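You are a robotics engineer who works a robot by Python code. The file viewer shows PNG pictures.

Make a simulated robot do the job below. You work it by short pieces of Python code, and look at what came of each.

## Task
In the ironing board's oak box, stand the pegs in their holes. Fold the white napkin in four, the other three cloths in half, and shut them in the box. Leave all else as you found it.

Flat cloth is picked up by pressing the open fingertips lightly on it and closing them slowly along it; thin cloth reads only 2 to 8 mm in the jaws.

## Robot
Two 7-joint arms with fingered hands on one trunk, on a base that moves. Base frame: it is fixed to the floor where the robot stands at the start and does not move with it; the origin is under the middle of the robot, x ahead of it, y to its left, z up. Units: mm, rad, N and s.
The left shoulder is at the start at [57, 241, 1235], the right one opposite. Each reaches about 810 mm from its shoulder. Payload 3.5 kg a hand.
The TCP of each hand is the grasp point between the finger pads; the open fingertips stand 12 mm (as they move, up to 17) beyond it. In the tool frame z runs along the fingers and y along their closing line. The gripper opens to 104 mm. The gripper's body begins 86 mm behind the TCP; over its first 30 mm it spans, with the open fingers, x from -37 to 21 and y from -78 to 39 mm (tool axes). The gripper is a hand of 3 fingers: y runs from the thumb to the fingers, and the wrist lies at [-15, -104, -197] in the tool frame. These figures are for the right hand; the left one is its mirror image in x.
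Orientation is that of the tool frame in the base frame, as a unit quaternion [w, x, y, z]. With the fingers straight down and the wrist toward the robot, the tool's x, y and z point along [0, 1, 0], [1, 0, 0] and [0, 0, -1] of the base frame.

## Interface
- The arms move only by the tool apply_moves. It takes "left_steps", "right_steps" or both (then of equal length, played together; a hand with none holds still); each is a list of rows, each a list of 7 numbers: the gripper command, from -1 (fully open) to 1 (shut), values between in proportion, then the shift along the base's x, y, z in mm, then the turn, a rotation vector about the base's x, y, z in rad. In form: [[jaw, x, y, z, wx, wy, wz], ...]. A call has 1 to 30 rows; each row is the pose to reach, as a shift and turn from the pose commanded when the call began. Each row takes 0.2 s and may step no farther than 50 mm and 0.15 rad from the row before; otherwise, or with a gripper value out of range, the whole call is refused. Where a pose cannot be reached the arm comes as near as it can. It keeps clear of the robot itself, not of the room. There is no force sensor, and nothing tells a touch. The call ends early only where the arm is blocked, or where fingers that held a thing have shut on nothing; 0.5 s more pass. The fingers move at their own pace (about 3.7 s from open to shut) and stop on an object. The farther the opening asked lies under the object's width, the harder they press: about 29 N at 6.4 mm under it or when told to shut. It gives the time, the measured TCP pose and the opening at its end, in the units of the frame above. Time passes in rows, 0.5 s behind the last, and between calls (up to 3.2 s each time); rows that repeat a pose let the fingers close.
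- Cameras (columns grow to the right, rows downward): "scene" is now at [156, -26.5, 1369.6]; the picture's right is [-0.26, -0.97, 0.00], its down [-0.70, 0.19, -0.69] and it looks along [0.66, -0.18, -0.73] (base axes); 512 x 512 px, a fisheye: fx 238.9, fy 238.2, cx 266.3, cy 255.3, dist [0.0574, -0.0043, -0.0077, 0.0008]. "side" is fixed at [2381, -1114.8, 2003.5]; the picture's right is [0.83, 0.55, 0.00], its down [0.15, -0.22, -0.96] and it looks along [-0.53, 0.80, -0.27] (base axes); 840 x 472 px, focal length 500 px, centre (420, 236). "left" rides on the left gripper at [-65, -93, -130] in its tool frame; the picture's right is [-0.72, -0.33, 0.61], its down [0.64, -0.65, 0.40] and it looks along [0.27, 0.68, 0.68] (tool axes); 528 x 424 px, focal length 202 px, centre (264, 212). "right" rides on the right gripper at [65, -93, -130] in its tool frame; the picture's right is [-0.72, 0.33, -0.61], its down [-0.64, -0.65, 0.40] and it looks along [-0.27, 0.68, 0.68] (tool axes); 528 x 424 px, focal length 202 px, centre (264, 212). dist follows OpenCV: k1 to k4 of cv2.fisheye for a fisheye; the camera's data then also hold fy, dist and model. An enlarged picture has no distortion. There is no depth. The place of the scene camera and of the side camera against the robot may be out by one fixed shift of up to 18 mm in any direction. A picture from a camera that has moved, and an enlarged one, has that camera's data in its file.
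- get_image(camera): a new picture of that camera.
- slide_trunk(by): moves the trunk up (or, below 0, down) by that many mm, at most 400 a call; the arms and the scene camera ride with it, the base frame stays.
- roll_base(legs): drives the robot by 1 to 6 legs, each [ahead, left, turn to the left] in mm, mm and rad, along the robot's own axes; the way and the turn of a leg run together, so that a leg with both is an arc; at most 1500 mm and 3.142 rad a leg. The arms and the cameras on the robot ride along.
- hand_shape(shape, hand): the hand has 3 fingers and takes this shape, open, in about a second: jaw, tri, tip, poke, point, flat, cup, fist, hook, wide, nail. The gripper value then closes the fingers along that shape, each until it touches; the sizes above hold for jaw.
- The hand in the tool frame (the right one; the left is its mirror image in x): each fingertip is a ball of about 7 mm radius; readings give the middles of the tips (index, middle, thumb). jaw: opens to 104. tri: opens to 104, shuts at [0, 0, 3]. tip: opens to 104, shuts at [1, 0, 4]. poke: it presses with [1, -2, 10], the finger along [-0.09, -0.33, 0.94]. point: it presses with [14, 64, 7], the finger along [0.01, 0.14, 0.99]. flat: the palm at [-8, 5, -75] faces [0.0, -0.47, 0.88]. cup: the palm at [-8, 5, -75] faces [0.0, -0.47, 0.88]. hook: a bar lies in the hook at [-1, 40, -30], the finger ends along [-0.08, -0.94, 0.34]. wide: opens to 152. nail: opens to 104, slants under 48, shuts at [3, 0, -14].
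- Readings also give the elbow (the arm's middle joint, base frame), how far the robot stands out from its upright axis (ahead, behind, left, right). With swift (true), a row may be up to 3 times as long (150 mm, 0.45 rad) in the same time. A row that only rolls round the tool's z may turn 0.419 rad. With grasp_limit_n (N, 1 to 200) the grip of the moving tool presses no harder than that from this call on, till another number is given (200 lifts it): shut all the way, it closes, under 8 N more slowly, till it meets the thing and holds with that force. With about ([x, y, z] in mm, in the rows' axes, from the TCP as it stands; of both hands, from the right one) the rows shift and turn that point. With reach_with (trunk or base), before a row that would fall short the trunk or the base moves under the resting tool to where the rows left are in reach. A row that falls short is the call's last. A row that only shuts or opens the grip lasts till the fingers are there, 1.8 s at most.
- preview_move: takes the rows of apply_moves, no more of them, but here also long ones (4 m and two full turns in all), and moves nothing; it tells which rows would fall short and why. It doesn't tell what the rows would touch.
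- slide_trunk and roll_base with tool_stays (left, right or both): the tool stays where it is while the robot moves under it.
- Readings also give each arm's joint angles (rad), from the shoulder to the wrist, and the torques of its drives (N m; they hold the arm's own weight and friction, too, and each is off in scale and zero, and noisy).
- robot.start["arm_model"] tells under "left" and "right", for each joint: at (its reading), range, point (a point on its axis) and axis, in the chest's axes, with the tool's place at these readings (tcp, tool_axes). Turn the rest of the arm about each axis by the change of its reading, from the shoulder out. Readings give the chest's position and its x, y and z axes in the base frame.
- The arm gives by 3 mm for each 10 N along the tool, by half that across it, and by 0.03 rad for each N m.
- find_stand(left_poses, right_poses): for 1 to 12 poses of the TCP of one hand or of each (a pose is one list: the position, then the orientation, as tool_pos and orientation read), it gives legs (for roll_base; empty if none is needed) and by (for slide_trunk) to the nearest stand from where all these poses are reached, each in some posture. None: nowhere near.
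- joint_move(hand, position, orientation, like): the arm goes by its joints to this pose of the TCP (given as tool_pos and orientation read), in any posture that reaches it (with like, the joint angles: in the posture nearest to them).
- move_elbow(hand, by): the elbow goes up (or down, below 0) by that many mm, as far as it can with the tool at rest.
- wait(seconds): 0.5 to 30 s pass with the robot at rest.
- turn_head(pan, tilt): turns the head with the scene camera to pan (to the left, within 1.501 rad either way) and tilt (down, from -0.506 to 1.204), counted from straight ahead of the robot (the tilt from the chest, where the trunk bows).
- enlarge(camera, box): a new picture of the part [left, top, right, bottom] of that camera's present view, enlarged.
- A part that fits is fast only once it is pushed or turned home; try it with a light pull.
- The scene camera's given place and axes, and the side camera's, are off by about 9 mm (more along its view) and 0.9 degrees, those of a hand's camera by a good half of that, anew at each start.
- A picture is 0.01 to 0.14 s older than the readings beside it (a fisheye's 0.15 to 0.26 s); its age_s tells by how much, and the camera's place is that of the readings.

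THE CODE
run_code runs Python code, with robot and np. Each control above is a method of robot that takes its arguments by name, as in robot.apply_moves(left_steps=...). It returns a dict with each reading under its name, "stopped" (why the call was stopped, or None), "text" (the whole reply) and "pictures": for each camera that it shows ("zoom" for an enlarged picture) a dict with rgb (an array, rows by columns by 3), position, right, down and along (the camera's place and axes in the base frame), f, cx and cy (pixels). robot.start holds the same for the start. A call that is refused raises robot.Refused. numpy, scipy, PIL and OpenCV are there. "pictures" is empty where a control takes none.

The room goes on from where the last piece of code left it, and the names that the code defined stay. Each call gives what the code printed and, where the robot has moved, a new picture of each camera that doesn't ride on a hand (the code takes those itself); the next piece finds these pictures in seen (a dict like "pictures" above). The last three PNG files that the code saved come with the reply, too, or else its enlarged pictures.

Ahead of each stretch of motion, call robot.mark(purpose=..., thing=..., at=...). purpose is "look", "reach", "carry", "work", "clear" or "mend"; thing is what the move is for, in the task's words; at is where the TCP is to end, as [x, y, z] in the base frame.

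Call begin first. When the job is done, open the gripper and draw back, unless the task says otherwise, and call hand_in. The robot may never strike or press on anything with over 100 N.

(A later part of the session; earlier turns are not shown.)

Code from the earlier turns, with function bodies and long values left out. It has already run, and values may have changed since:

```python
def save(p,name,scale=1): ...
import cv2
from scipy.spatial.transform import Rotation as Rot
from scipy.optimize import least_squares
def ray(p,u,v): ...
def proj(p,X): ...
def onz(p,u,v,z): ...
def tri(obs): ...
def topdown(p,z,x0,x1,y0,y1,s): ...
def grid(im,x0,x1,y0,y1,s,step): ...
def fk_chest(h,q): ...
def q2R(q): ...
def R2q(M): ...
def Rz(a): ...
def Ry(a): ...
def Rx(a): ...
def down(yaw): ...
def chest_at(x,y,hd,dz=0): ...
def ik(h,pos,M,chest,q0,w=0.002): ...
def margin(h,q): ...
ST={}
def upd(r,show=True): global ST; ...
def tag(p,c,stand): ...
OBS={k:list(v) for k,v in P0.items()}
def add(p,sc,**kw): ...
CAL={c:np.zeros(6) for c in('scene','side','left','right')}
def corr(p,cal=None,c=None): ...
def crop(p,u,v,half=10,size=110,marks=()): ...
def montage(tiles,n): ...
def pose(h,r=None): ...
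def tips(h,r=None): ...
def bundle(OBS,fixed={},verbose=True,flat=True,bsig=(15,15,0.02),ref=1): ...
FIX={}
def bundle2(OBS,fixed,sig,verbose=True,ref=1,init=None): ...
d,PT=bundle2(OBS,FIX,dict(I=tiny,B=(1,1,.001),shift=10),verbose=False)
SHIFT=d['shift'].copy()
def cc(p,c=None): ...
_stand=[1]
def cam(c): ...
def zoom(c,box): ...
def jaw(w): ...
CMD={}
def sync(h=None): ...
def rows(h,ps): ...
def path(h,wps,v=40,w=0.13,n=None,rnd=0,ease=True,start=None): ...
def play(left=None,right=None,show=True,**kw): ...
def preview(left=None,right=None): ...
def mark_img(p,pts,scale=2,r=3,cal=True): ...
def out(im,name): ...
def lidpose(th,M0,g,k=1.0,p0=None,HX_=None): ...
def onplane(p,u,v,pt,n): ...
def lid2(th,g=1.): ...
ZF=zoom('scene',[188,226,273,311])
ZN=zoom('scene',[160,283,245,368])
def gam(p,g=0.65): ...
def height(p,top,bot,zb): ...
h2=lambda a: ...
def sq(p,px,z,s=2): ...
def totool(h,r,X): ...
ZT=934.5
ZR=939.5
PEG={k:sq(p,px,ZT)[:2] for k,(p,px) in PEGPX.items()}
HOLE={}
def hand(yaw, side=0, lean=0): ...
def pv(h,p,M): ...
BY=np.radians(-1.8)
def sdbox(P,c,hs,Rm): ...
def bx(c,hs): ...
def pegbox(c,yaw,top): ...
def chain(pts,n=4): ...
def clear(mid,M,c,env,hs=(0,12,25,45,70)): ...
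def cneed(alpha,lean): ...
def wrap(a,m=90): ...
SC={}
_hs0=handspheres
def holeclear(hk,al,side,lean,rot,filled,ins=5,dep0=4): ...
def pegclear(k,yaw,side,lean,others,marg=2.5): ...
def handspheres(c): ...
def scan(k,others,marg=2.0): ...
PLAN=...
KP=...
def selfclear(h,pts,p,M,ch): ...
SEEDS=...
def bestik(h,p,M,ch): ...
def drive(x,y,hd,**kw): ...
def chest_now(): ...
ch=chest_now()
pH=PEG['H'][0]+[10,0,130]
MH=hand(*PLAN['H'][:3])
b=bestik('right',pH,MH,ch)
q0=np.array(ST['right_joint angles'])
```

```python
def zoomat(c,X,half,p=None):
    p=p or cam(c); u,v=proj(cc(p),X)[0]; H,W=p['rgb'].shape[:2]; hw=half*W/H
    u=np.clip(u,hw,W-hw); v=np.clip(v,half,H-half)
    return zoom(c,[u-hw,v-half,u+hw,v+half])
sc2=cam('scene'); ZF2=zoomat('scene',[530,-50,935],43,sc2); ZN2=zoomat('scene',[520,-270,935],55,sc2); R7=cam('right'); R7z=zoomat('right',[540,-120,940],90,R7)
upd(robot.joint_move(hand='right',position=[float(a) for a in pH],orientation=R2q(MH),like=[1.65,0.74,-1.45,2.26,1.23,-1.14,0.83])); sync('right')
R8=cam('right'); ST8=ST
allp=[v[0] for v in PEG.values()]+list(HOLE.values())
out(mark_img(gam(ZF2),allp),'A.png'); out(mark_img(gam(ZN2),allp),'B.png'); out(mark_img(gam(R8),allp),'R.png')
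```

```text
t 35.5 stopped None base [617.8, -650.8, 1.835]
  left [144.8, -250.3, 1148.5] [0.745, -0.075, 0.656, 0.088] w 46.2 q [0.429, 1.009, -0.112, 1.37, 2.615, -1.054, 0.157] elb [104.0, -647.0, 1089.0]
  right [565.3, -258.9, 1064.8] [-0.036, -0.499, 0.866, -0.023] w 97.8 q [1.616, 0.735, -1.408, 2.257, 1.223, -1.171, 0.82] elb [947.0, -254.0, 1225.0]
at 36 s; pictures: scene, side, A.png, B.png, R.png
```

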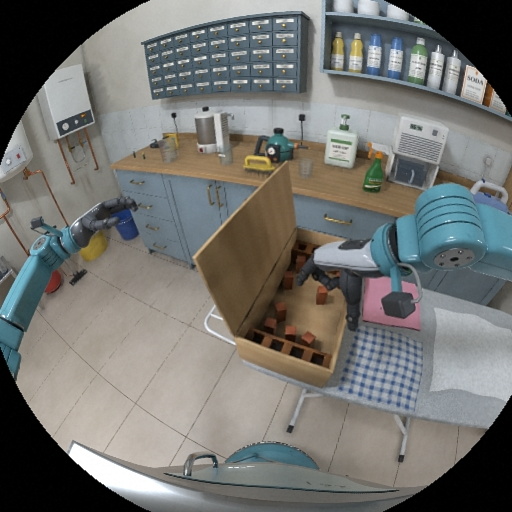

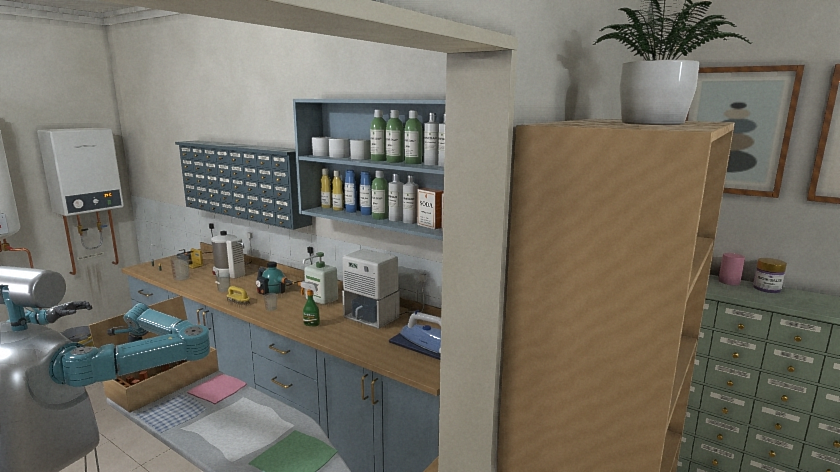

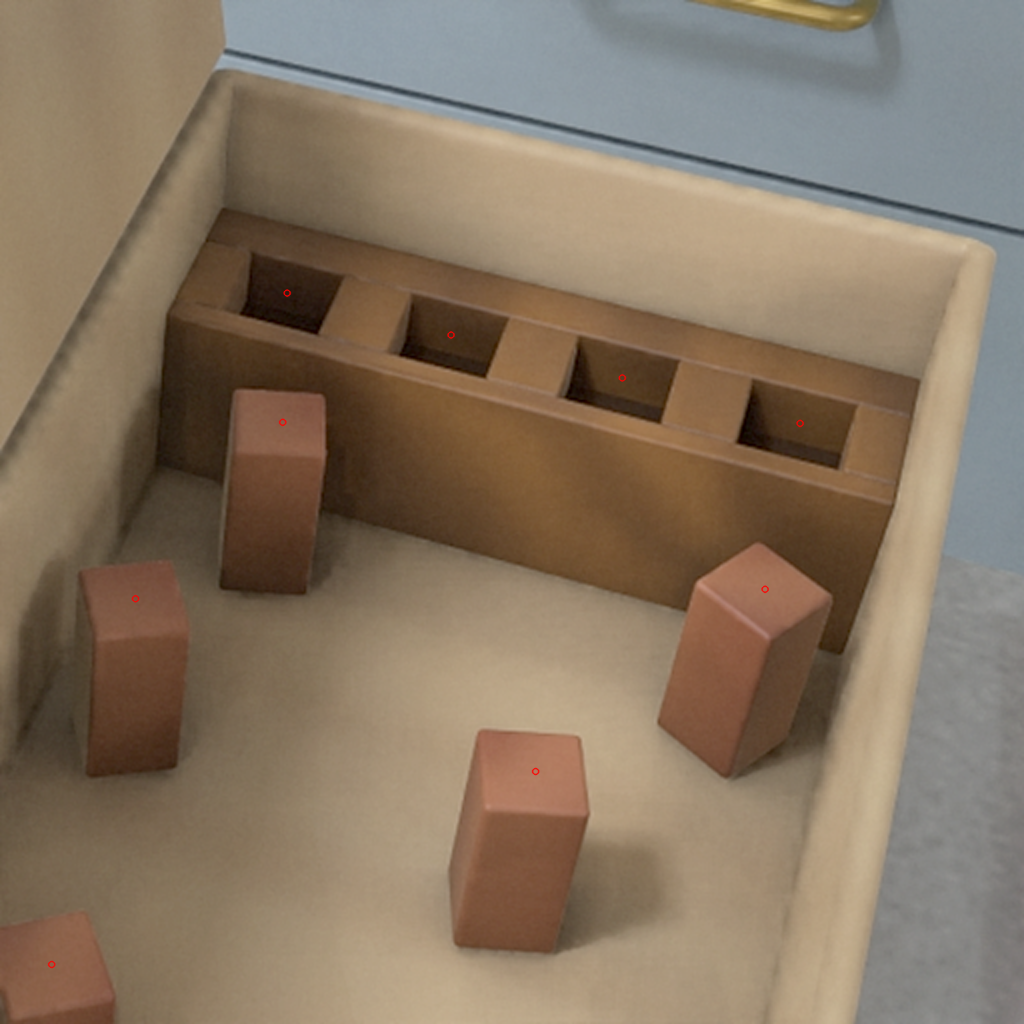

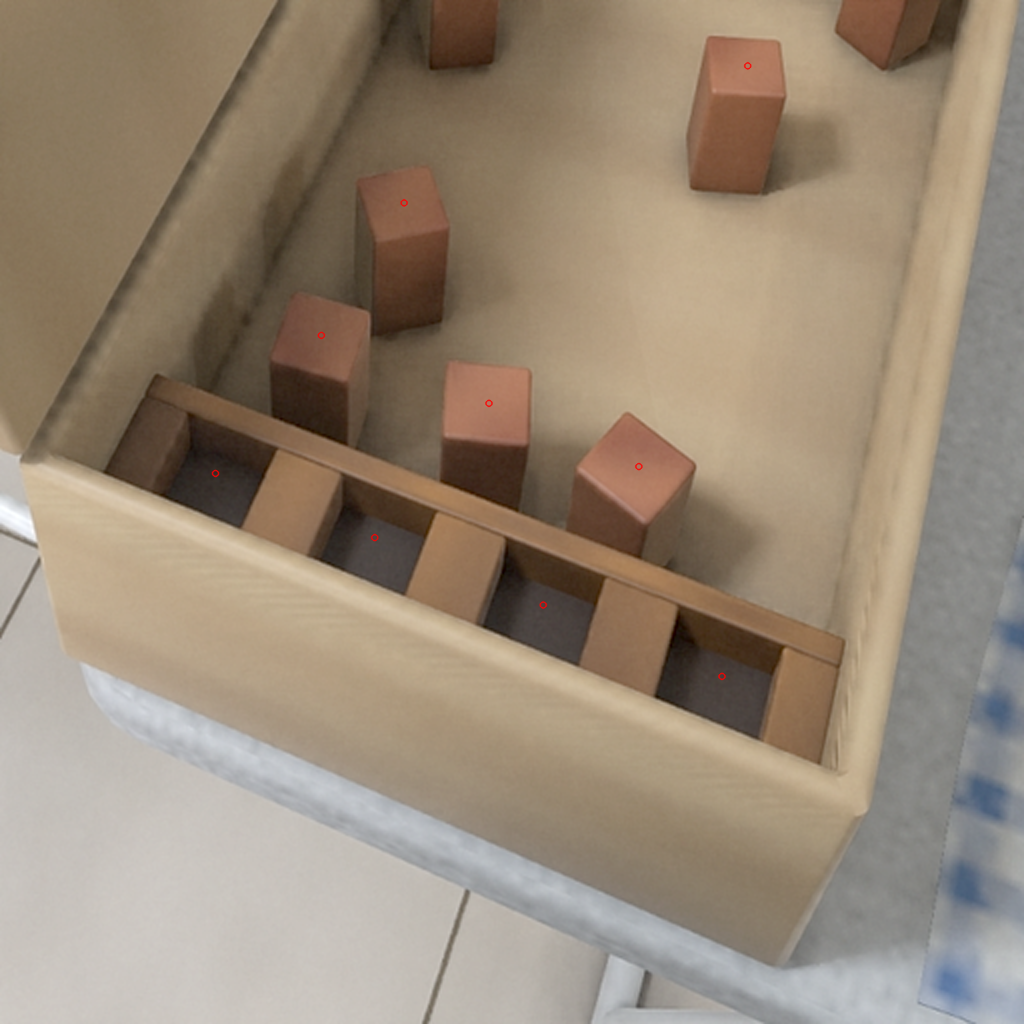

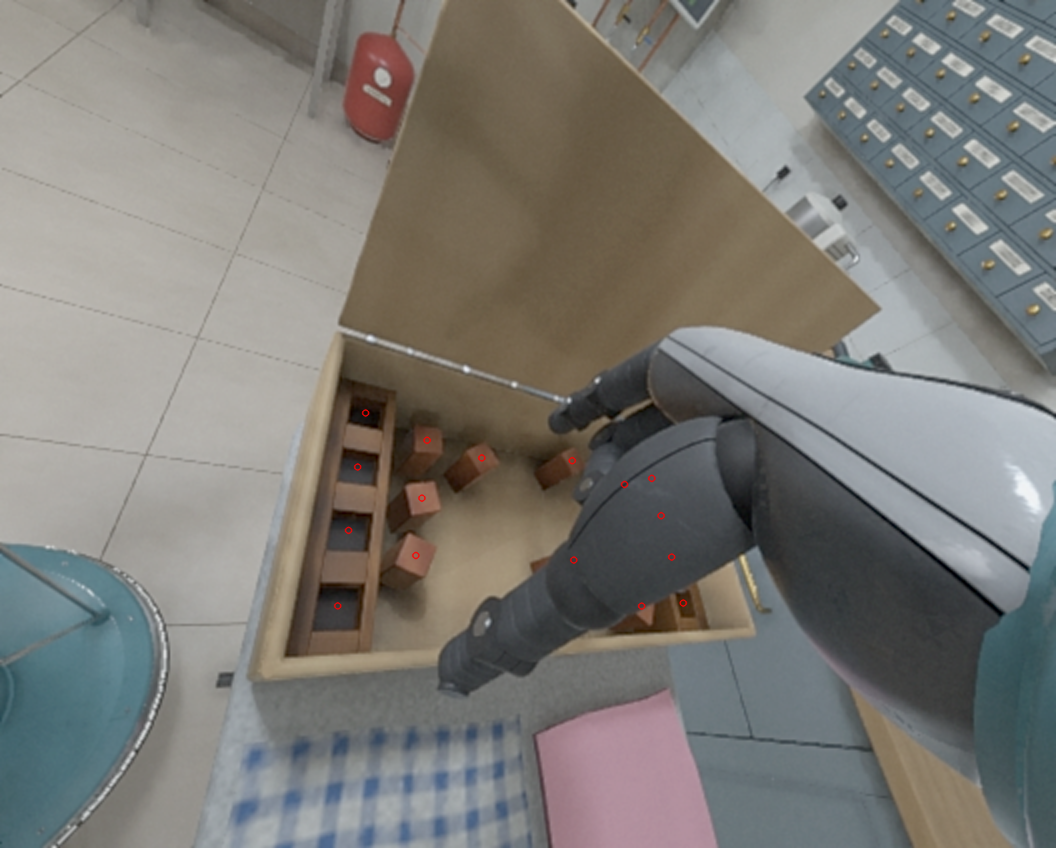

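```python
R8z=zoomat('right',[520,-265,935],78,R8)
def jawt(w): return float(np.clip(1-w/52.,-1,1))
play(right=path('right',[[PEG['H'][0]+[3,0,45],MH,jawt(30)]],n=11))
print(ST['right_fingertips'],ST['right_grip_width'])
R9=cam('right'); ST9=ST; R9z=zoomat('right',[530,-275,940],88,R9); S9=zoomat('scene',[560,-265,975],55)
out(mark_img(gam(R8z),allp),'A.png'); out(mark_img(gam(R9z),allp+list(tips('right'))),'B.png'); out(mark_img(gam(S9),allp+list(tips('right'))),'C.png')
```

```text
t 41.4 right [ 558.1 -258.6  979.1] err [-0.47 -0.02 -0.4 ] [-0.1  0.1  0.2] w 32.9 q [1.414, 0.719, -1.513, 2.22, 0.951, -1.065, 0.831] elb [944.0, -259.0, 1173.0] chest [606.9, -615.8, 1237.0]
[[0.2, 21.0, 3.1], [-8.8, -3.8, -47.1], [-0.9, -24.2, 3.1]] 32.9
at 41 s; pictures: scene, side, A.png, B.png, C.png
```

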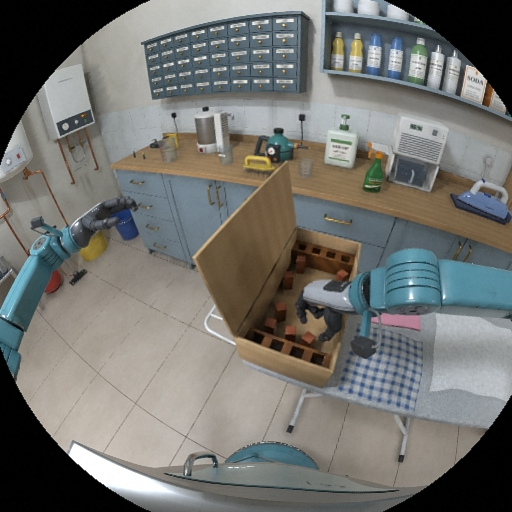

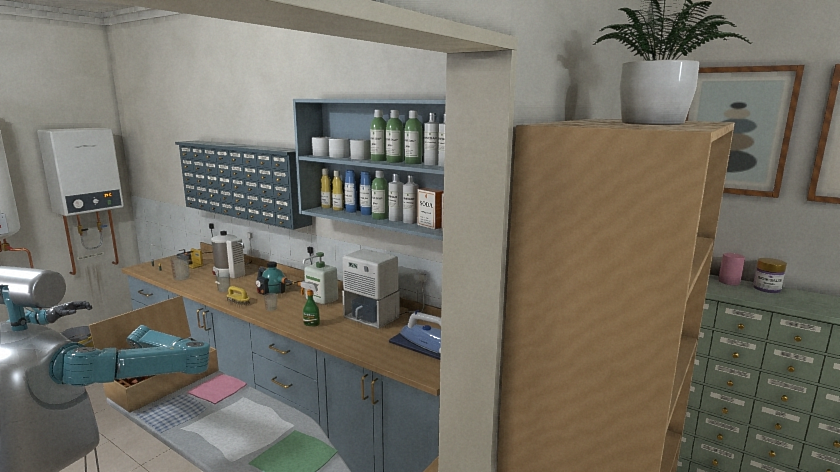

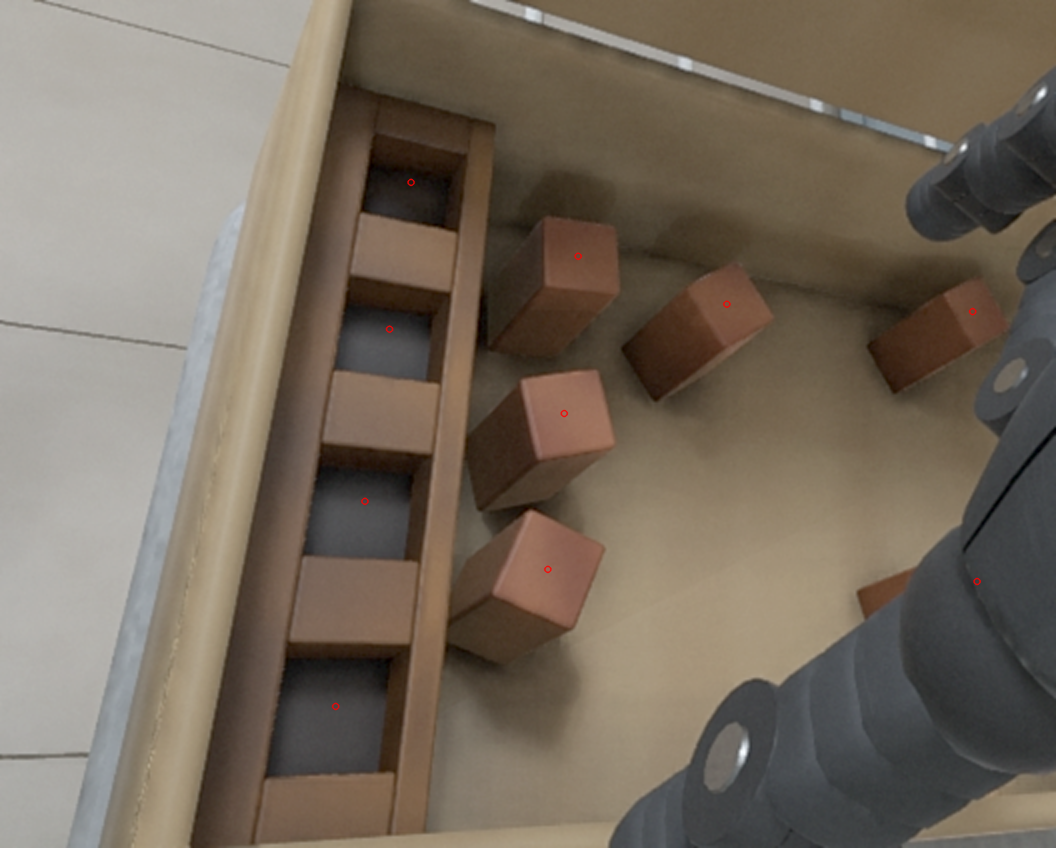

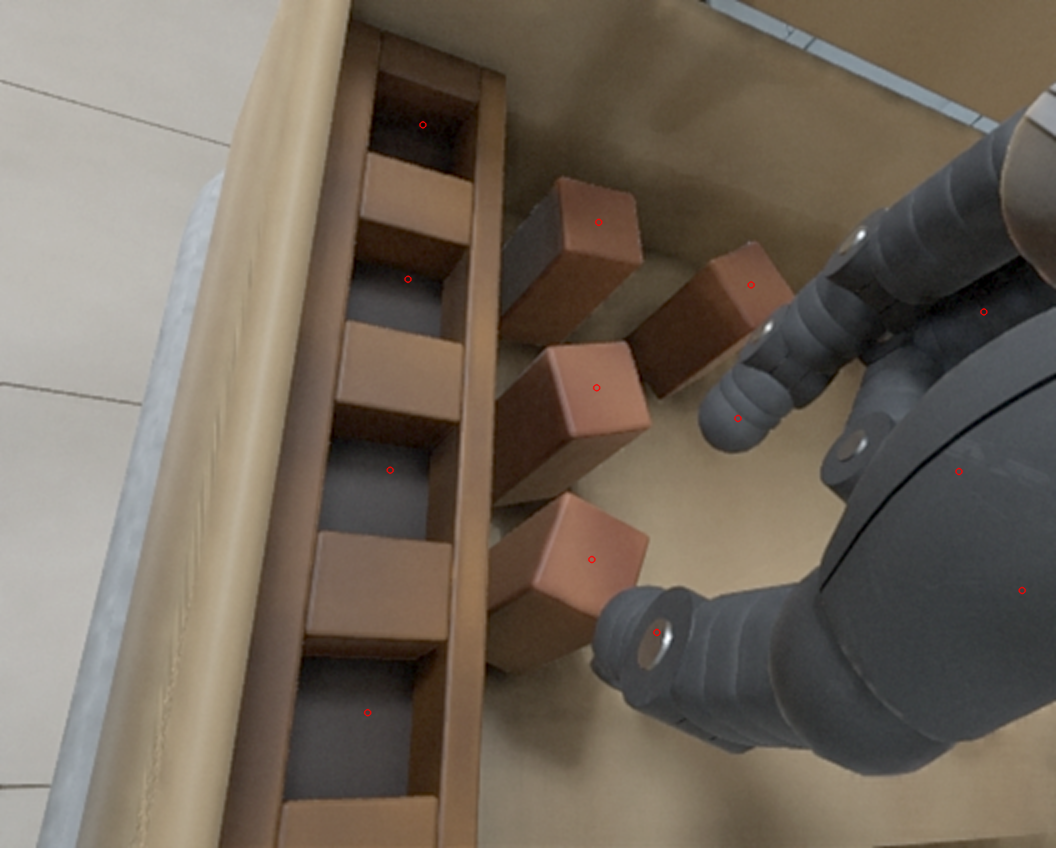

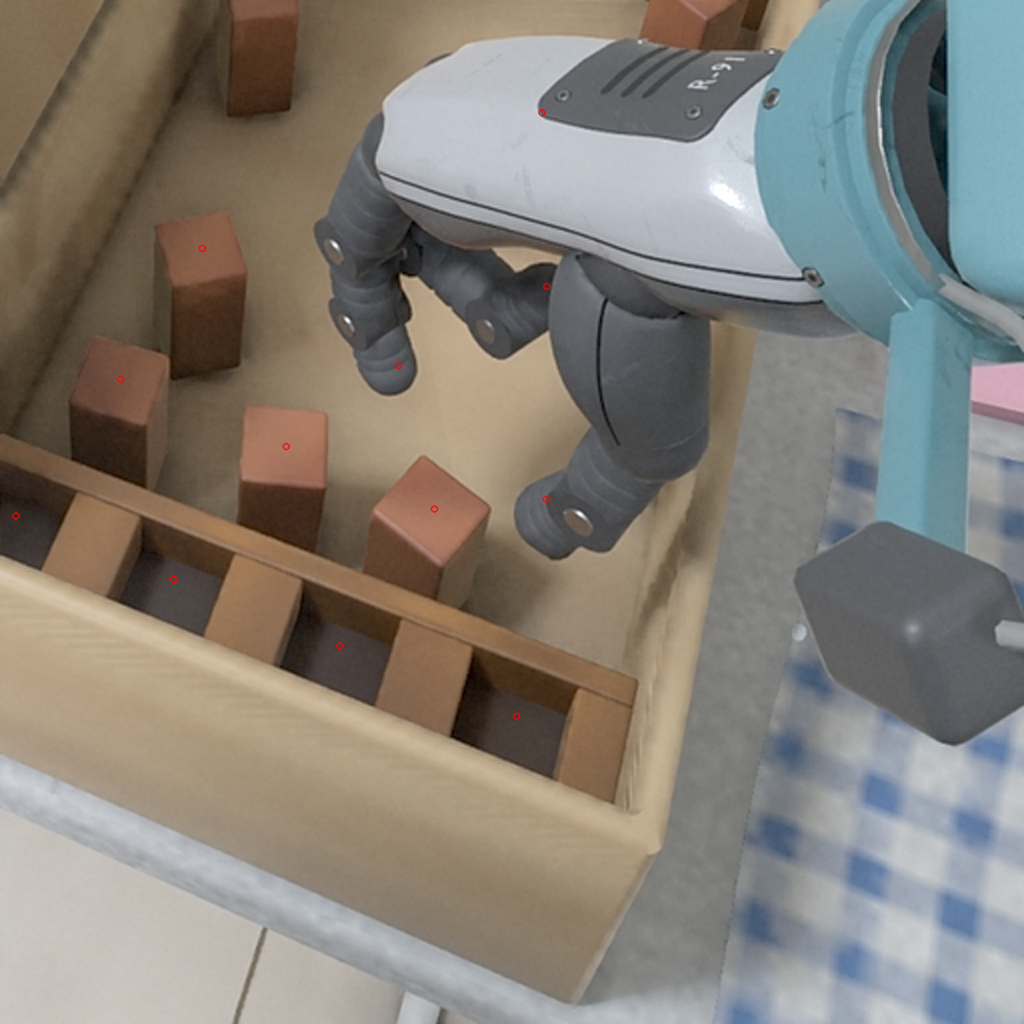

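```python
r=robot.get_image(camera='right'); print([k for k in r])
PICKS=[]
def picks(p,lst,s=2): PICKS.append((p,np.array(lst,float)/s))
picks(ZF,[(277,328),(369,319),(376,378),(276,392),(310,532),(399,521),(793,387),(858,426),(799,474),(731,437),(811,619),(745,578),(114,538),(209,511),(227,574),(130,602),(174,744),(266,717),(516,617),(617,604),(625,680),(521,692),(549,835),(643,821),(294,191),(386,198),(359,260),(265,253),(456,205),(549,212),(527,274),(428,266),(620,218),(715,225),(697,287),(597,280),(786,231),(883,238),(870,303),(768,295)])
picks(ZN,[(408,217),(502,179),(529,249),(433,291),(483,409),(572,371),(324,374),(421,377),(392,473),(289,464),(522,416),(628,402),(628,497),(515,511),(751,425),(834,470),(773,554),(685,508),(174,558),(293,575),(379,586),(501,603),(589,614),(713,631),(803,643),(931,659)])
picks(ZF2,[(251,251),(347,275),(319,333),(222,308),(413,292),(510,317),(487,377),(388,351),(579,335),(681,360),(661,422),(559,396),(753,378),(858,405),(839,469),(734,441),(233,390),(325,393),(325,456),(231,454),(219,589),(307,594),(79,568),(173,560),(189,631),(93,640),(89,775),(178,767),(479,729),(581,735),(588,815),(483,809),(454,947),(555,952),(759,542),(832,597),(771,641),(696,583),(657,722),(729,777)])
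picks(ZN2,[(357,179),(430,166),(449,228),(374,243),(373,335),(443,321),(297,293),(369,310),(345,379),(271,361),(447,361),(531,367),(529,444),(443,437),(628,412),(696,466),(647,523),(576,467),(188,412),(277,449),(343,474),(437,512),(505,538),(607,577),(678,605),(783,647)])
picks(R8z,[(546,216),(615,224),(619,295),(544,286),(520,378),(598,369),(615,447),(537,461),(530,509),(606,548),(573,629),(494,594),(689,286),(738,263),(774,317),(725,346),(622,349),(656,402),(480,511),(499,664),(373,134),(467,155),(457,233),(361,212),(350,276),(450,293),(440,383),(334,370),(321,444),(432,455),(418,561),(303,556),(287,642),(410,645),(394,772),(264,777)])
picks(R9z,[(560,176),(635,195),(642,265),(563,249),(548,347),(627,341),(650,426),(569,438),(569,491),(649,539),(534,585),(377,70),(479,102),(473,183),(368,152),(360,217),(469,246),(462,344),(346,321),(335,401),(459,421),(453,544),(319,531),(305,633),(446,640),(438,797),(283,801)])
SQ=np.array([[1,1,0],[-1,1,0],[-1,-1,0],[1,-1,0]])*0.5
def model(g):
    P=[];nm=[]
    for k in 'ABCDEFGH':
        x,y,a=g['peg'+k]; c=(SQ*g['size'][0])@Rz(np.radians(a)).T
        P+=list(c+[x,y,g['z'][0]])+list(c+[x,y,g['z'][0]-g['size'][1]]); nm+=[k+'t']*4+[k+'b']*4
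    x,y,a=g['rack']; Rr=Rz(np.radians(a))
    for n,sg in(('f',1),('n',-1)):
        for i in range(4):
            c=np.array([(i-1.5)*g['size'][3],sg*g['size'][4],0]); P+=list((SQ*g['size'][2]+c)@Rr.T+[x,y,g['z'][1]]); nm+=[n+str(i+1)]*4
    return np.array(P),nm
G={'peg'+k:np.array([*v[0][:2],v[1]]) for k,v in PEG.items()}; G.update(rack=np.array([526.8,-151.3,-1.7]),z=np.array([934.5,939.5]),size=np.array([21,48,24,41.7,150.6]))
def fitall(PICKS,G,TIPS=(),ref=2,verbose=True):
    P,nm=model(G); A=[]
    for p,uv in PICKS:
        pr=proj(cc(p),P); cost=np.linalg.norm(uv[:,None]-pr[None],axis=2)+np.array([3. if n[1]=='b' else 0 for n in nm]); A.append(cost.argmin(1))
    cams=['scene','side','left','right']; names=[k for k in OBS if k not in FIX and len(OBS[k])>1]
    stands=sorted(({p['stand'] for p,_ in PICKS}|{0,1})-{ref})
    v0={**{k:np.array(v,float) for k,v in G.items()},**{c:CAL[c].copy() for c in cams},'shift':SHIFT.copy(),'zb':np.array([880.5]),**{'B%d'%s:np.zeros(3) for s in stands},**{'X'+k:PT[k].copy() for k in names},**{'E%d'%i:np.zeros(6) for i in range(len(PICKS))}}
    ks=list(v0); idx=np.cumsum([0]+[len(v0[k]) for k in ks]); un=lambda x:{k:x[idx[i]:idx[i+1]] for i,k in enumerate(ks)}
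    pics={}
    for k in names:
        for p,u,v in OBS[k]: pics.setdefault(id(p),[p,[],[]]); pics[id(p)][1].append(k); pics[id(p)][2].append((u,v))
    def C(p,d,E=None):
        c=p['cam']; q=corr(p,{c:d[c]+(0 if E is None else E)})
        if c in('scene','side'): q['position']=q['position']+d['shift']
        if p['stand']!=ref and c!='side':
            b0=d['B%d'%p['stand']]; Rb=Rz(b0[2]); c0=np.array([650,-650,0]); q['position']=Rb@(q['position']-c0)+c0+[b0[0],b0[1],0]
            for a in('right','down','along'): q[a]=Rb@q[a]
        return q
    def res(x,det=False):
        d=un(x); P,_=model(d); o=[];D=[]
        for i,((p,uv),a) in enumerate(zip(PICKS,A)):
            e=proj(C(p,d,d['E%d'%i]),P[a])-uv; o+=[e.ravel()/0.8,d['E%d'%i]/np.array([.4,.4,.4,.001,.001,.001])]; D.append(e)
        if det: return D
        for p,kk,uv in pics.values(): o.append((proj(C(p,d),np.array([d['X'+k] for k in kk]))-np.array(uv)).ravel()/1.2)
        o.append(np.array([(d['X'+k][2]-d['zb'][0])/1.5 for k in names if k[:2] in('w_','c_')]))
        for p,X,uv,s in TIPS: o.append((proj(C(p,d),X)[0]-uv)/s)
        for c in cams:
            s=(8,0.012) if c in('scene','side') else (3.5,0.007); o+=[d[c][:3]/s[0],d[c][3:]/s[1]]
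        o+=[d['B%d'%s]/np.array([.7,.7,.0015]) for s in stands]+[d['shift']/10]
        return np.concatenate(o)
    s=least_squares(res,np.concatenate([v0[k] for k in ks]),loss='soft_l1',x_scale='jac',max_nfev=25); d=un(s.x)
    cov=np.linalg.inv(s.jac.T@s.jac); sd=un(np.sqrt(np.diag(cov)))
    if verbose:
        print('rms',[float(np.sqrt(np.mean(e**2)).round(2)) for e in res(s.x,True)],'max',[float(np.abs(e).max().round(1)) for e in res(s.x,True)])
        for k in list(G)+['shift','zb']+['B%d'%t for t in stands]: print(k,d[k],'+-',sd[k])
        for c in cams: print(c,d[c][:3],np.degrees(d[c][3:]),'+-',sd[c][:3])
        for p,X,uv,_ in TIPS: print('tip',p['cam'],proj(C(p,d),X)[0]-uv)
    return d
t,M=pose('right',ST9); it=t+M@np.array([0.2,20.5,3.1])
TIPS=[(R9z,it,np.array([733,418])/2,3),(S9,it,np.array([387,364])/2,2.5)]
print([(p['cam'],p['stand']) for p,_ in PICKS])
d=fitall(PICKS,G,TIPS)
```

```text
['stopped', 'text', 'taken', 'pictures']
[('scene', 1), ('scene', 1), ('scene', 2), ('scene', 2), ('right', 2), ('right', 2)]
rms [0.72, 0.58, 0.64, 0.65, 0.7, 0.67] max [4.0, 1.9, 1.8, 1.4, 3.6, 1.9]
pegA [479.02 -39.6   15.79] +- [1.19 2.07 0.73]
pegB [594.51 -54.52 -32.52] +- [0.96 2.02 0.57]
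pegC [ 463.52 -106.23   27.56] +- [1.17 1.79 0.59]
pegD [ 556.47 -123.93   15.44] +- [0.93 1.72 0.56]
pegE [ 476.62 -204.74   33.98] +- [1.03 1.24 0.53]
pegF [ 469.66 -251.7     2.73] +- [1.03 1.09 0.57]
pegG [ 516.06 -254.6    14.56] +- [0.88 1.08 0.49]
pegH [ 555.52 -257.96  -22.9 ] +- [0.79 1.08 0.44]
rack [ 526.46 -149.5    -1.82] +- [0.93 1.51 0.13]
z [934.56 937.79] +- [2.24 2.21]
size [ 21.17  47.77  24.2   41.87 150.91] +- [0.12 0.3  0.14 0.21 0.85]
shift [-5.54  5.77 -4.73] +- [0.77 0.8  7.12]
zb [880.23] +- [2.22]
B0 [0.2  0.25 0.  ] +- [0.73 0.74 0.  ]
B1 [-0.47 -0.12 -0.  ] +- [0.72 0.58 0.  ]
scene [ 1.68  4.36 -9.61] [ 0.27 -1.05  0.22] +- [1.21 5.14 5.01]
side [-0.83  3.2   3.18] [ 0.36  0.63 -0.35] +- [6.12 7.21 6.04]
left [ 0.04 -2.42 -7.44] [-0.14  0.56 -0.1 ] +- [2.16 2.15 2.36]
right [-3.99 -1.07  2.86] [ 0.07  0.31 -0.05] +- [1.2  1.12 1.68]
tip right [2.28 1.03]
tip scene [5.08 1.9 ]
at 41 s; pictures: none, as the robot has not moved
```

```python
def adopt(d):
    global SHIFT,ZT,ZR,BY
    for c in CAL: CAL[c]=d[c].copy()
    SHIFT=d['shift'].copy()
    for k in G: G[k]=d[k].copy()
    P,nm=model(G); nm=np.array(nm); ZT,ZR=G['z']; BY=np.radians(G['rack'][2])
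    for k in HOLE: HOLE[k]=P[nm==k].mean(0)
    for k in PEG: PEG[k]=(P[nm==k+'t'].mean(0),G['peg'+k][2])
adopt(d); print(HOLE)
TM=np.array([-0.3,-0.8,3.5])   # middle between the two tips in the tool frame
def grasp_pose(k,dep=5):
    yaw,side,lean=PLAN[k][:3]; M=hand(yaw,side,lean); c=cneed(wrap(yaw-PEG[k][1]),lean)
    mid=PEG[k][0]-[0,0,dep+c*np.sin(np.radians(abs(lean)))]; return mid-M@TM,M
p,M=grasp_pose('H',5.5); robot.mark(purpose='reach',thing='peg',at=[float(a) for a in p])
play(right=path('right',[[p+[0,0,22],M,jawt(26.5)],[p,M,jawt(26.5)]],v=12,rnd=0.4))
print(ST['right_fingertips'],ST['right_grip_width'],tips('right'))
def look(X,pts=(),hs=40,hr=55,c='right'):
    a=zoomat(c,X,hr); b=zoomat('scene',X,hs)
    out(mark_img(gam(a),list(pts)),'A.png'); out(mark_img(gam(b),list(pts),scale=1.6),'B.png'); return a,b
P_,nm_=model(G)
Ra,Sa=look(PEG['H'][0],list(P_[[i for i,n in enumerate(nm_) if n in('Ht','Gt')]])+list(tips('right')))
```

```text
{'f1': array([468.48,   3.34, 937.79]), 'f2': array([510.33,   2.01, 937.79]), 'f3': array([552.18,   0.68, 937.79]), 'f4': array([594.03,  -0.66, 937.79]), 'n1': array([ 458.88, -298.34,  937.79]), 'n2': array([ 500.73, -299.67,  937.79]), 'n3': array([ 542.58, -301.  ,  937.79]), 'n4': array([ 584.43, -302.33,  937.79])}
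t 43.1 right [ 554.8 -257.4  932.3] err [-0.03  0.15 -0.27] [-0.1  0.1  0.2] w 26.0 q [1.325, 0.698, -1.578, 2.157, 0.822, -0.99, 0.836] elb [940.0, -264.0, 1150.0] chest [606.9, -615.9, 1237.4]
[[0.0, 20.4, 3.6], [-8.8, -3.8, -47.1], [0.0, -20.1, 2.9]] 26.0 [[ 536.93 -247.54  928.74]
 [ 564.59 -248.05  978.42]
 [ 572.11 -267.61  929.39]]
at 43 s; pictures: scene, side, A.png, B.png
```

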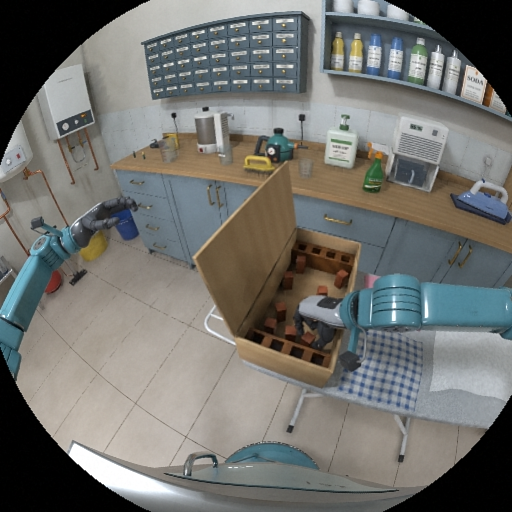

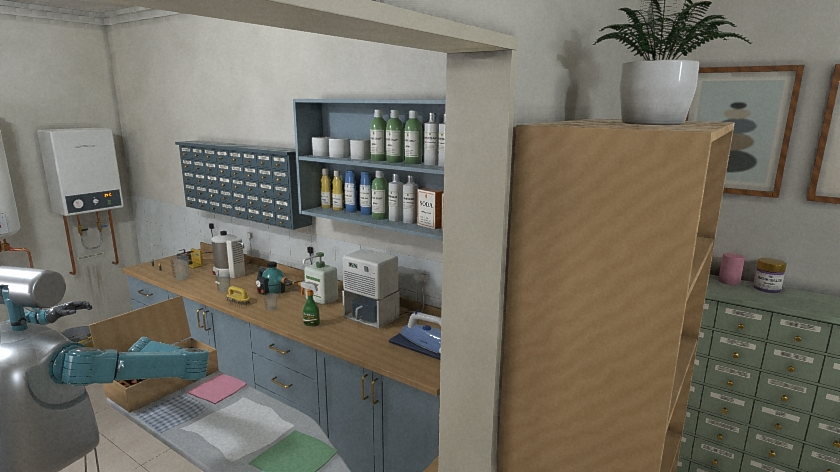

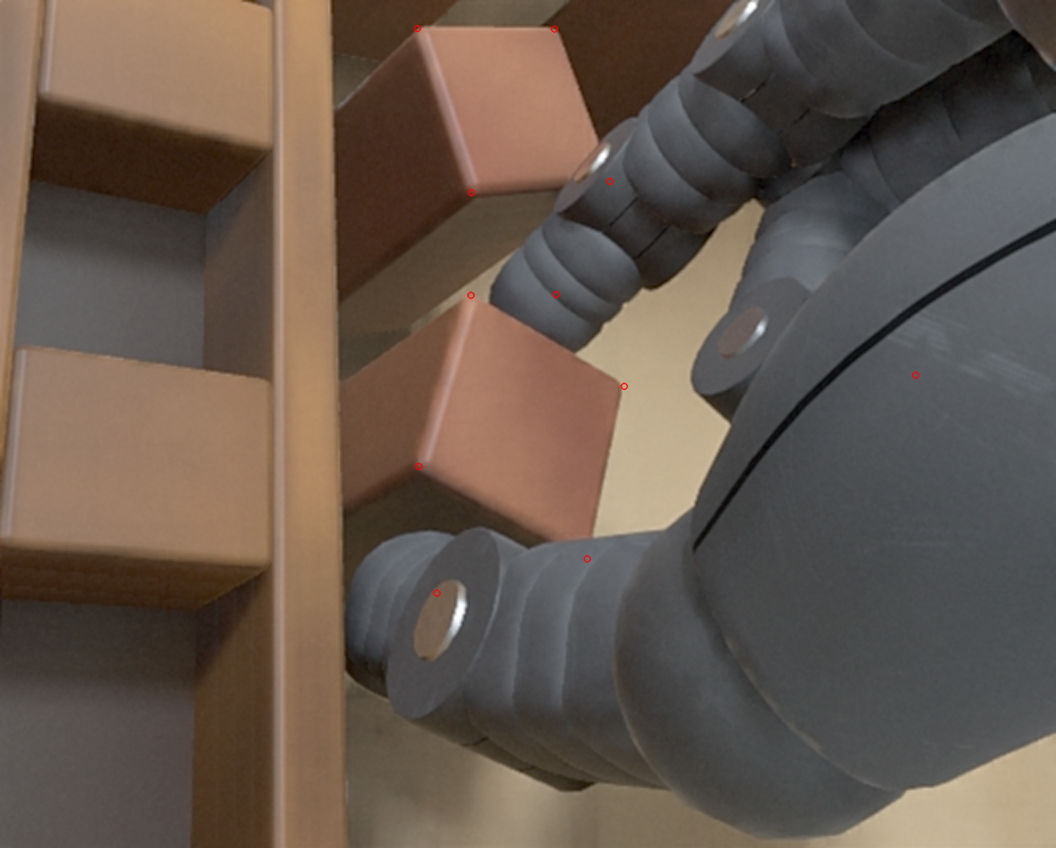

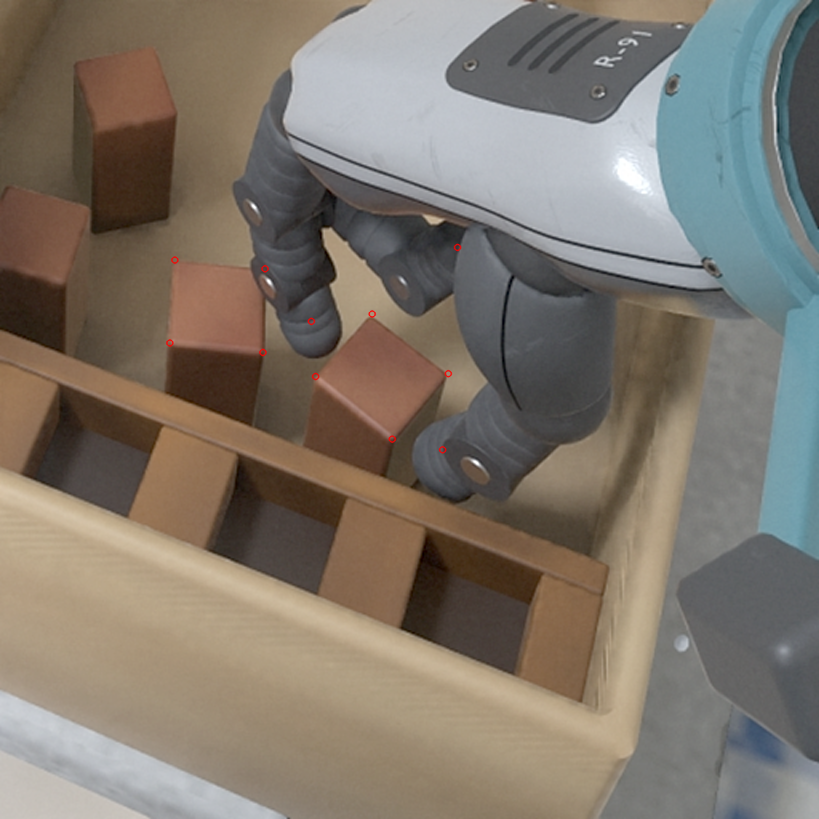

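```python
PA,PH=G['size'][:2]
def pegcorners(c,Rm):   # c: middle of the top face
    Q=np.vstack([SQ*PA,SQ*PA-[0,0,PH]]); return Q@Rm.T+c
EDG=[(0,1),(1,2),(2,3),(3,0),(4,5),(5,6),(6,7),(7,4),(0,4),(1,5),(2,6),(3,7)]
FACES=[(0,1,2,3),(4,5,6,7),(0,1,5,4),(1,2,6,5),(2,3,7,6),(3,0,4,7)]
def visedges(Q,o):
    c=Q.mean(0); vis=[]
    for f in FACES:
        m=Q[list(f)].mean(0); n=(m-c)/np.linalg.norm(m-c); v=(o-m)/np.linalg.norm(o-m); vis.append(n@v)
    return [(e,sum(1 for f,v in zip(FACES,vis) if v>0.03 and e[0] in f and e[1] in f)) for e in EDG if any(v>0.03 and e[0] in f and e[1] in f for f,v in zip(FACES,vis))]
def draw(im,p,segs,scale,col=(0,255,0)):
    for a,b in segs:
        uv=(proj(cc(p),np.array([a,b]))*scale-0.5)*16
        cv2.line(im,tuple(int(x) for x in uv[0]),tuple(int(x) for x in uv[1]),col,1,cv2.LINE_AA,4)
    return im
def holesegs(hk):
    Q=(SQ*G['size'][2])@Rz(BY).T+HOLE[hk]; return [(Q[i],Q[(i+1)%4]) for i in range(4)]
def pegsegs(p,c,Rm):
    Q=pegcorners(c,Rm); return [(Q[a],Q[b]) for (a,b),_ in visedges(Q,cc(p)['position'])]
def inhand(c,Rm):
    t,M=pose('right'); return M.T@(c-t),M.T@Rm
def heldpose(IH):
    t,M=pose('right'); return t+M@IH[0],M@IH[1]
def tcp_for(IH,hk,rot,hb):
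    # tool pose that stands the held peg upright with its bottom hb above the hole's mouth
    best=None
    for k in range(4):
        M=Rz(BY+k*np.pi/2)@IH[1].T; e=abs(wrap(np.degrees(np.arctan2(M[1,1],M[0,1]))-rot,360))
        if best is None or e<best[0]: best=(e,M)
    M=best[1]; return HOLE[hk]+[0,0,hb+PH]-M@IH[0],M
def two(ims,name='A.png'):
    H=max(i.shape[0] for i in ims); out(np.hstack([np.pad(i,((0,H-i.shape[0]),(0,0),(0,0))) for i in ims]),name)
def showheld(IH,hk,pics=None,sc=1.4):
    c,Rm=heldpose(IH); X=c-Rm[:,2]*PH*0.6
    pics=pics or (zoomat('right',X,48),zoomat('scene',X,40)); ims=[]
    for p in pics:
        im=mark_img(gam(p),[],sc); draw(im,p,pegsegs(p,c,Rm),sc)
        if hk: draw(im,p,holesegs(hk),sc,(0,255,255))
        ims.append(im)
    two(ims); return pics
p,M=CMD['right'][:2]
play(right=[[p,M,1.]],grasp_limit_n=8)
print(ST['right_fingertips'],ST['right_grip_width'])
IH=inhand(PEG['H'][0],Rz(np.radians(PEG['H'][1])))
if 15<ST['right_grip_width']<24:
    p2,M2=tcp_for(IH,'n3',180,10); robot.mark(purpose='carry',thing='peg',at=[float(a) for a in p2-[0,0,22]])
    play(right=path('right',[[p+[0,0,68],M,1.],[p2+[0,0,8],M2,1.],[p2,M2,1.]],v=18,rnd=0.5))
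    print(ST['right_fingertips'],ST['right_grip_width'])
pics=showheld(IH,'n3')
```

```text
t 44.4 right [ 554.8 -257.5  932.2] err [-0.03  0.05 -0.37] [0.  0.2 0.1] w 17.7 q [1.325, 0.698, -1.578, 2.157, 0.822, -0.99, 0.836] elb [940.0, -264.0, 1149.0] chest [606.9, -615.9, 1237.4]
[[0.6, 16.3, 3.5], [-9.6, -3.0, -52.5], [-0.6, -16.1, 3.0]] 17.7
t 46.7 right [ 541.7 -300.4  992.9] err [-0.04  0.43 -0.31] [ 0.1  0.4 -0.2] w 17.5 q [1.477, 0.672, -1.532, 2.208, 1.199, -0.96, 0.468] elb [930.0, -251.0, 1185.0] chest [606.8, -615.7, 1236.4]
[[0.4, 15.9, 4.1], [-7.8, -2.2, -57.9], [-0.6, -16.1, 3.0]] 17.5
at 47 s; pictures: scene, side, A.png
```

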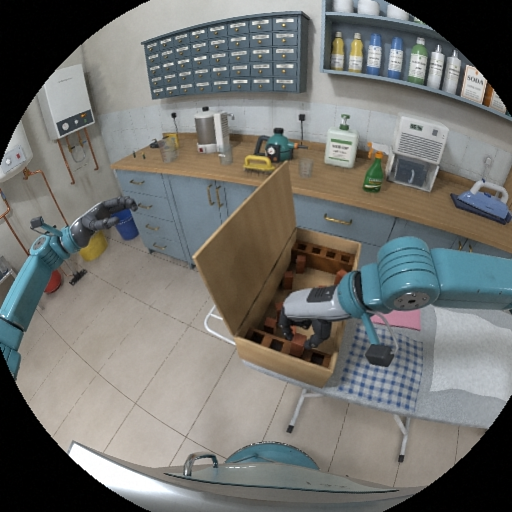

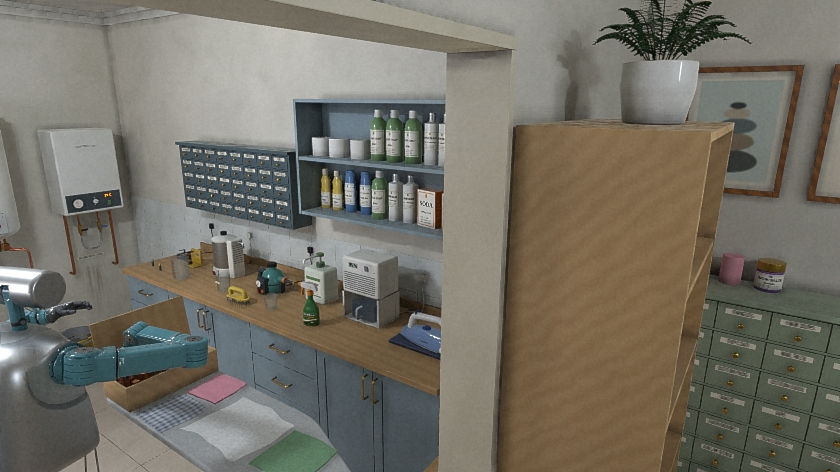

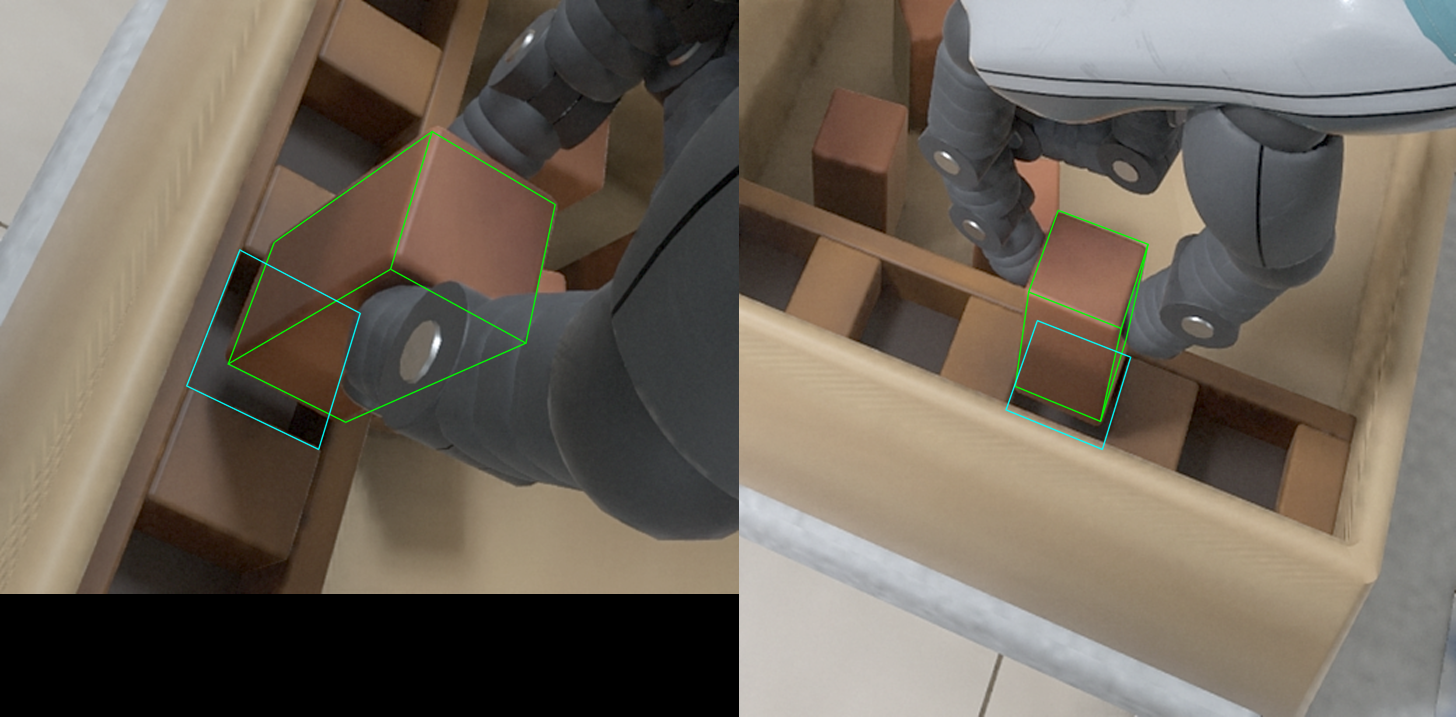

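```python
from scipy.ndimage import map_coordinates,gaussian_filter
def prep(p):
    if '_lab' not in p:
        rgb=np.asarray(gam(p)['rgb']).astype(np.float32)/255; lab=cv2.cvtColor(rgb,cv2.COLOR_RGB2Lab)*[1,1.8,1.2]
        p['_lab']=np.stack([gaussian_filter(lab[...,i],1.0) for i in range(3)],-1)
        p['_grey']=gaussian_filter(((lab[...,1]<5)&(lab[...,2]<3)).astype(float),1.0); p['_c']=None
    return p
def samp(A,uv):
    if A.ndim==2: return map_coordinates(A,[uv[...,1]-.5,uv[...,0]-.5],order=1,mode='nearest')
    return np.stack([samp(A[...,i],uv) for i in range(A.shape[2])],-1)
def edgeobs(p,q,segs,rad,cen=None,n=12):
    # returns (seg index, t, target pixel, normal, strength)
    o=[]; H,W=p['rgb'].shape[:2]; ts=np.linspace(.12,.88,n); ss=np.arange(-rad-1,rad+1.01,.5)
    for i,(a,b) in enumerate(segs):
        uv=proj(q,a+(b-a)*ts[:,None]); d=uv[-1]-uv[0]; Ln=np.linalg.norm(d)
        if Ln<8: continue
        d/=Ln; nr=np.array([-d[1],d[0]])
        pts=uv[:,None]+ss[None,:,None]*nr; V=(samp(p['_lab'],pts)+samp(p['_lab'],pts+2*d)+samp(p['_lab'],pts-2*d))/3
        g=np.linalg.norm(V[:,4:]-V[:,:-4],axis=2)/2; s2=ss[2:-2]; j=(np.minimum(g,6)*np.exp(-.5*(s2/(rad*.9))**2)+0.01*g).argmax(1)
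        for m in range(n):
            tg=uv[m]+s2[j[m]]*nr
            if not(2<tg[0]<W-2 and 2<tg[1]<H-2) or g[m,j[m]]<0.5: continue
            if cen is not None:
                sg=np.sign((cen-uv[m])@nr)
                if samp(p['_grey'],(tg+3*sg*nr)[None])[0]>0.3 or samp(p['_grey'],(uv[m]+4*sg*nr)[None])[0]>0.3: continue
            o.append((i,ts[m],tg,nr,min(g[m,j[m]],3)/3,s2[j[m]]))
    return o
def fitpeg(pics,c0,R0,starts=((0,0,0),),verbose=True,sig=(3,3,2,.15,.15,.3)):
    qs=[cc(prep(p)) for p in pics]; best=None; piv=c0-R0[:,2]*5
    def P(x):
        Rm=Rot.from_rotvec(x[3:]).as_matrix(); return piv+x[:3]+Rm@(c0-piv),Rm@R0
    for s0 in starts:
        x=np.r_[0,0,0,np.radians(s0)]
        for rad in(10,7,5,3,2.5):
            Q=pegcorners(*P(x)); ob=[]
            for p,q in zip(pics,qs):
                E=[e for e,_ in visedges(Q,q['position'])]; o=edgeobs(p,q,[(Q[a],Q[b]) for a,b in E],rad*(1 if p['cam']!='scene' else .7),proj(q,Q.mean(0))[0])
                if o: ob.append((q,np.array([E[k[0]] for k in o]),np.array([k[1] for k in o])[:,None],np.array([k[2] for k in o]),np.array([k[3] for k in o]),np.array([k[4] for k in o])))
            def res(x):
                Q=pegcorners(*P(x)); return np.concatenate([np.sum((proj(q,Q[E[:,0]]*(1-t)+Q[E[:,1]]*t)-tg)*nr,1)*np.sqrt(w) for q,E,t,tg,nr,w in ob]+[x/np.array(sig)])
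            s=least_squares(res,x,loss='cauchy',f_scale=max(rad/4,.8),x_scale=[1,1,1,.03,.03,.03],max_nfev=15); x=s.x
        w=np.concatenate([o[5] for o in ob]); score=np.sum(w*np.exp(-.5*s.fun[:-6]**2/w/0.8**2))
        if best is None or score>best[0]: best=(score,x,len(w))
    c,Rm=P(best[1])
    if verbose: print('peg fit score %.0f/%d'%(best[0],best[2]),'top shift',c-c0,'bottom shift',(c-Rm[:,2]*PH)-(c0-R0[:,2]*PH),'turn',np.degrees(best[1][3:]))
    return c,Rm
c,Rm=fitpeg(pics,*heldpose(IH)); IH=inhand(c,Rm); print('bottom vs hole',c-Rm[:,2]*PH-HOLE['n3'])
showheld(IH,'n3',pics);
```

```text
peg fit score 146/185 top shift [-0.23 -1.04  1.35] bottom shift [ 0.82 -1.47  1.36] turn [-0.5  -1.27 -2.64]
bottom vs hole [ 0.45 -0.99 11.05]
at 47 s; pictures: A.png
```

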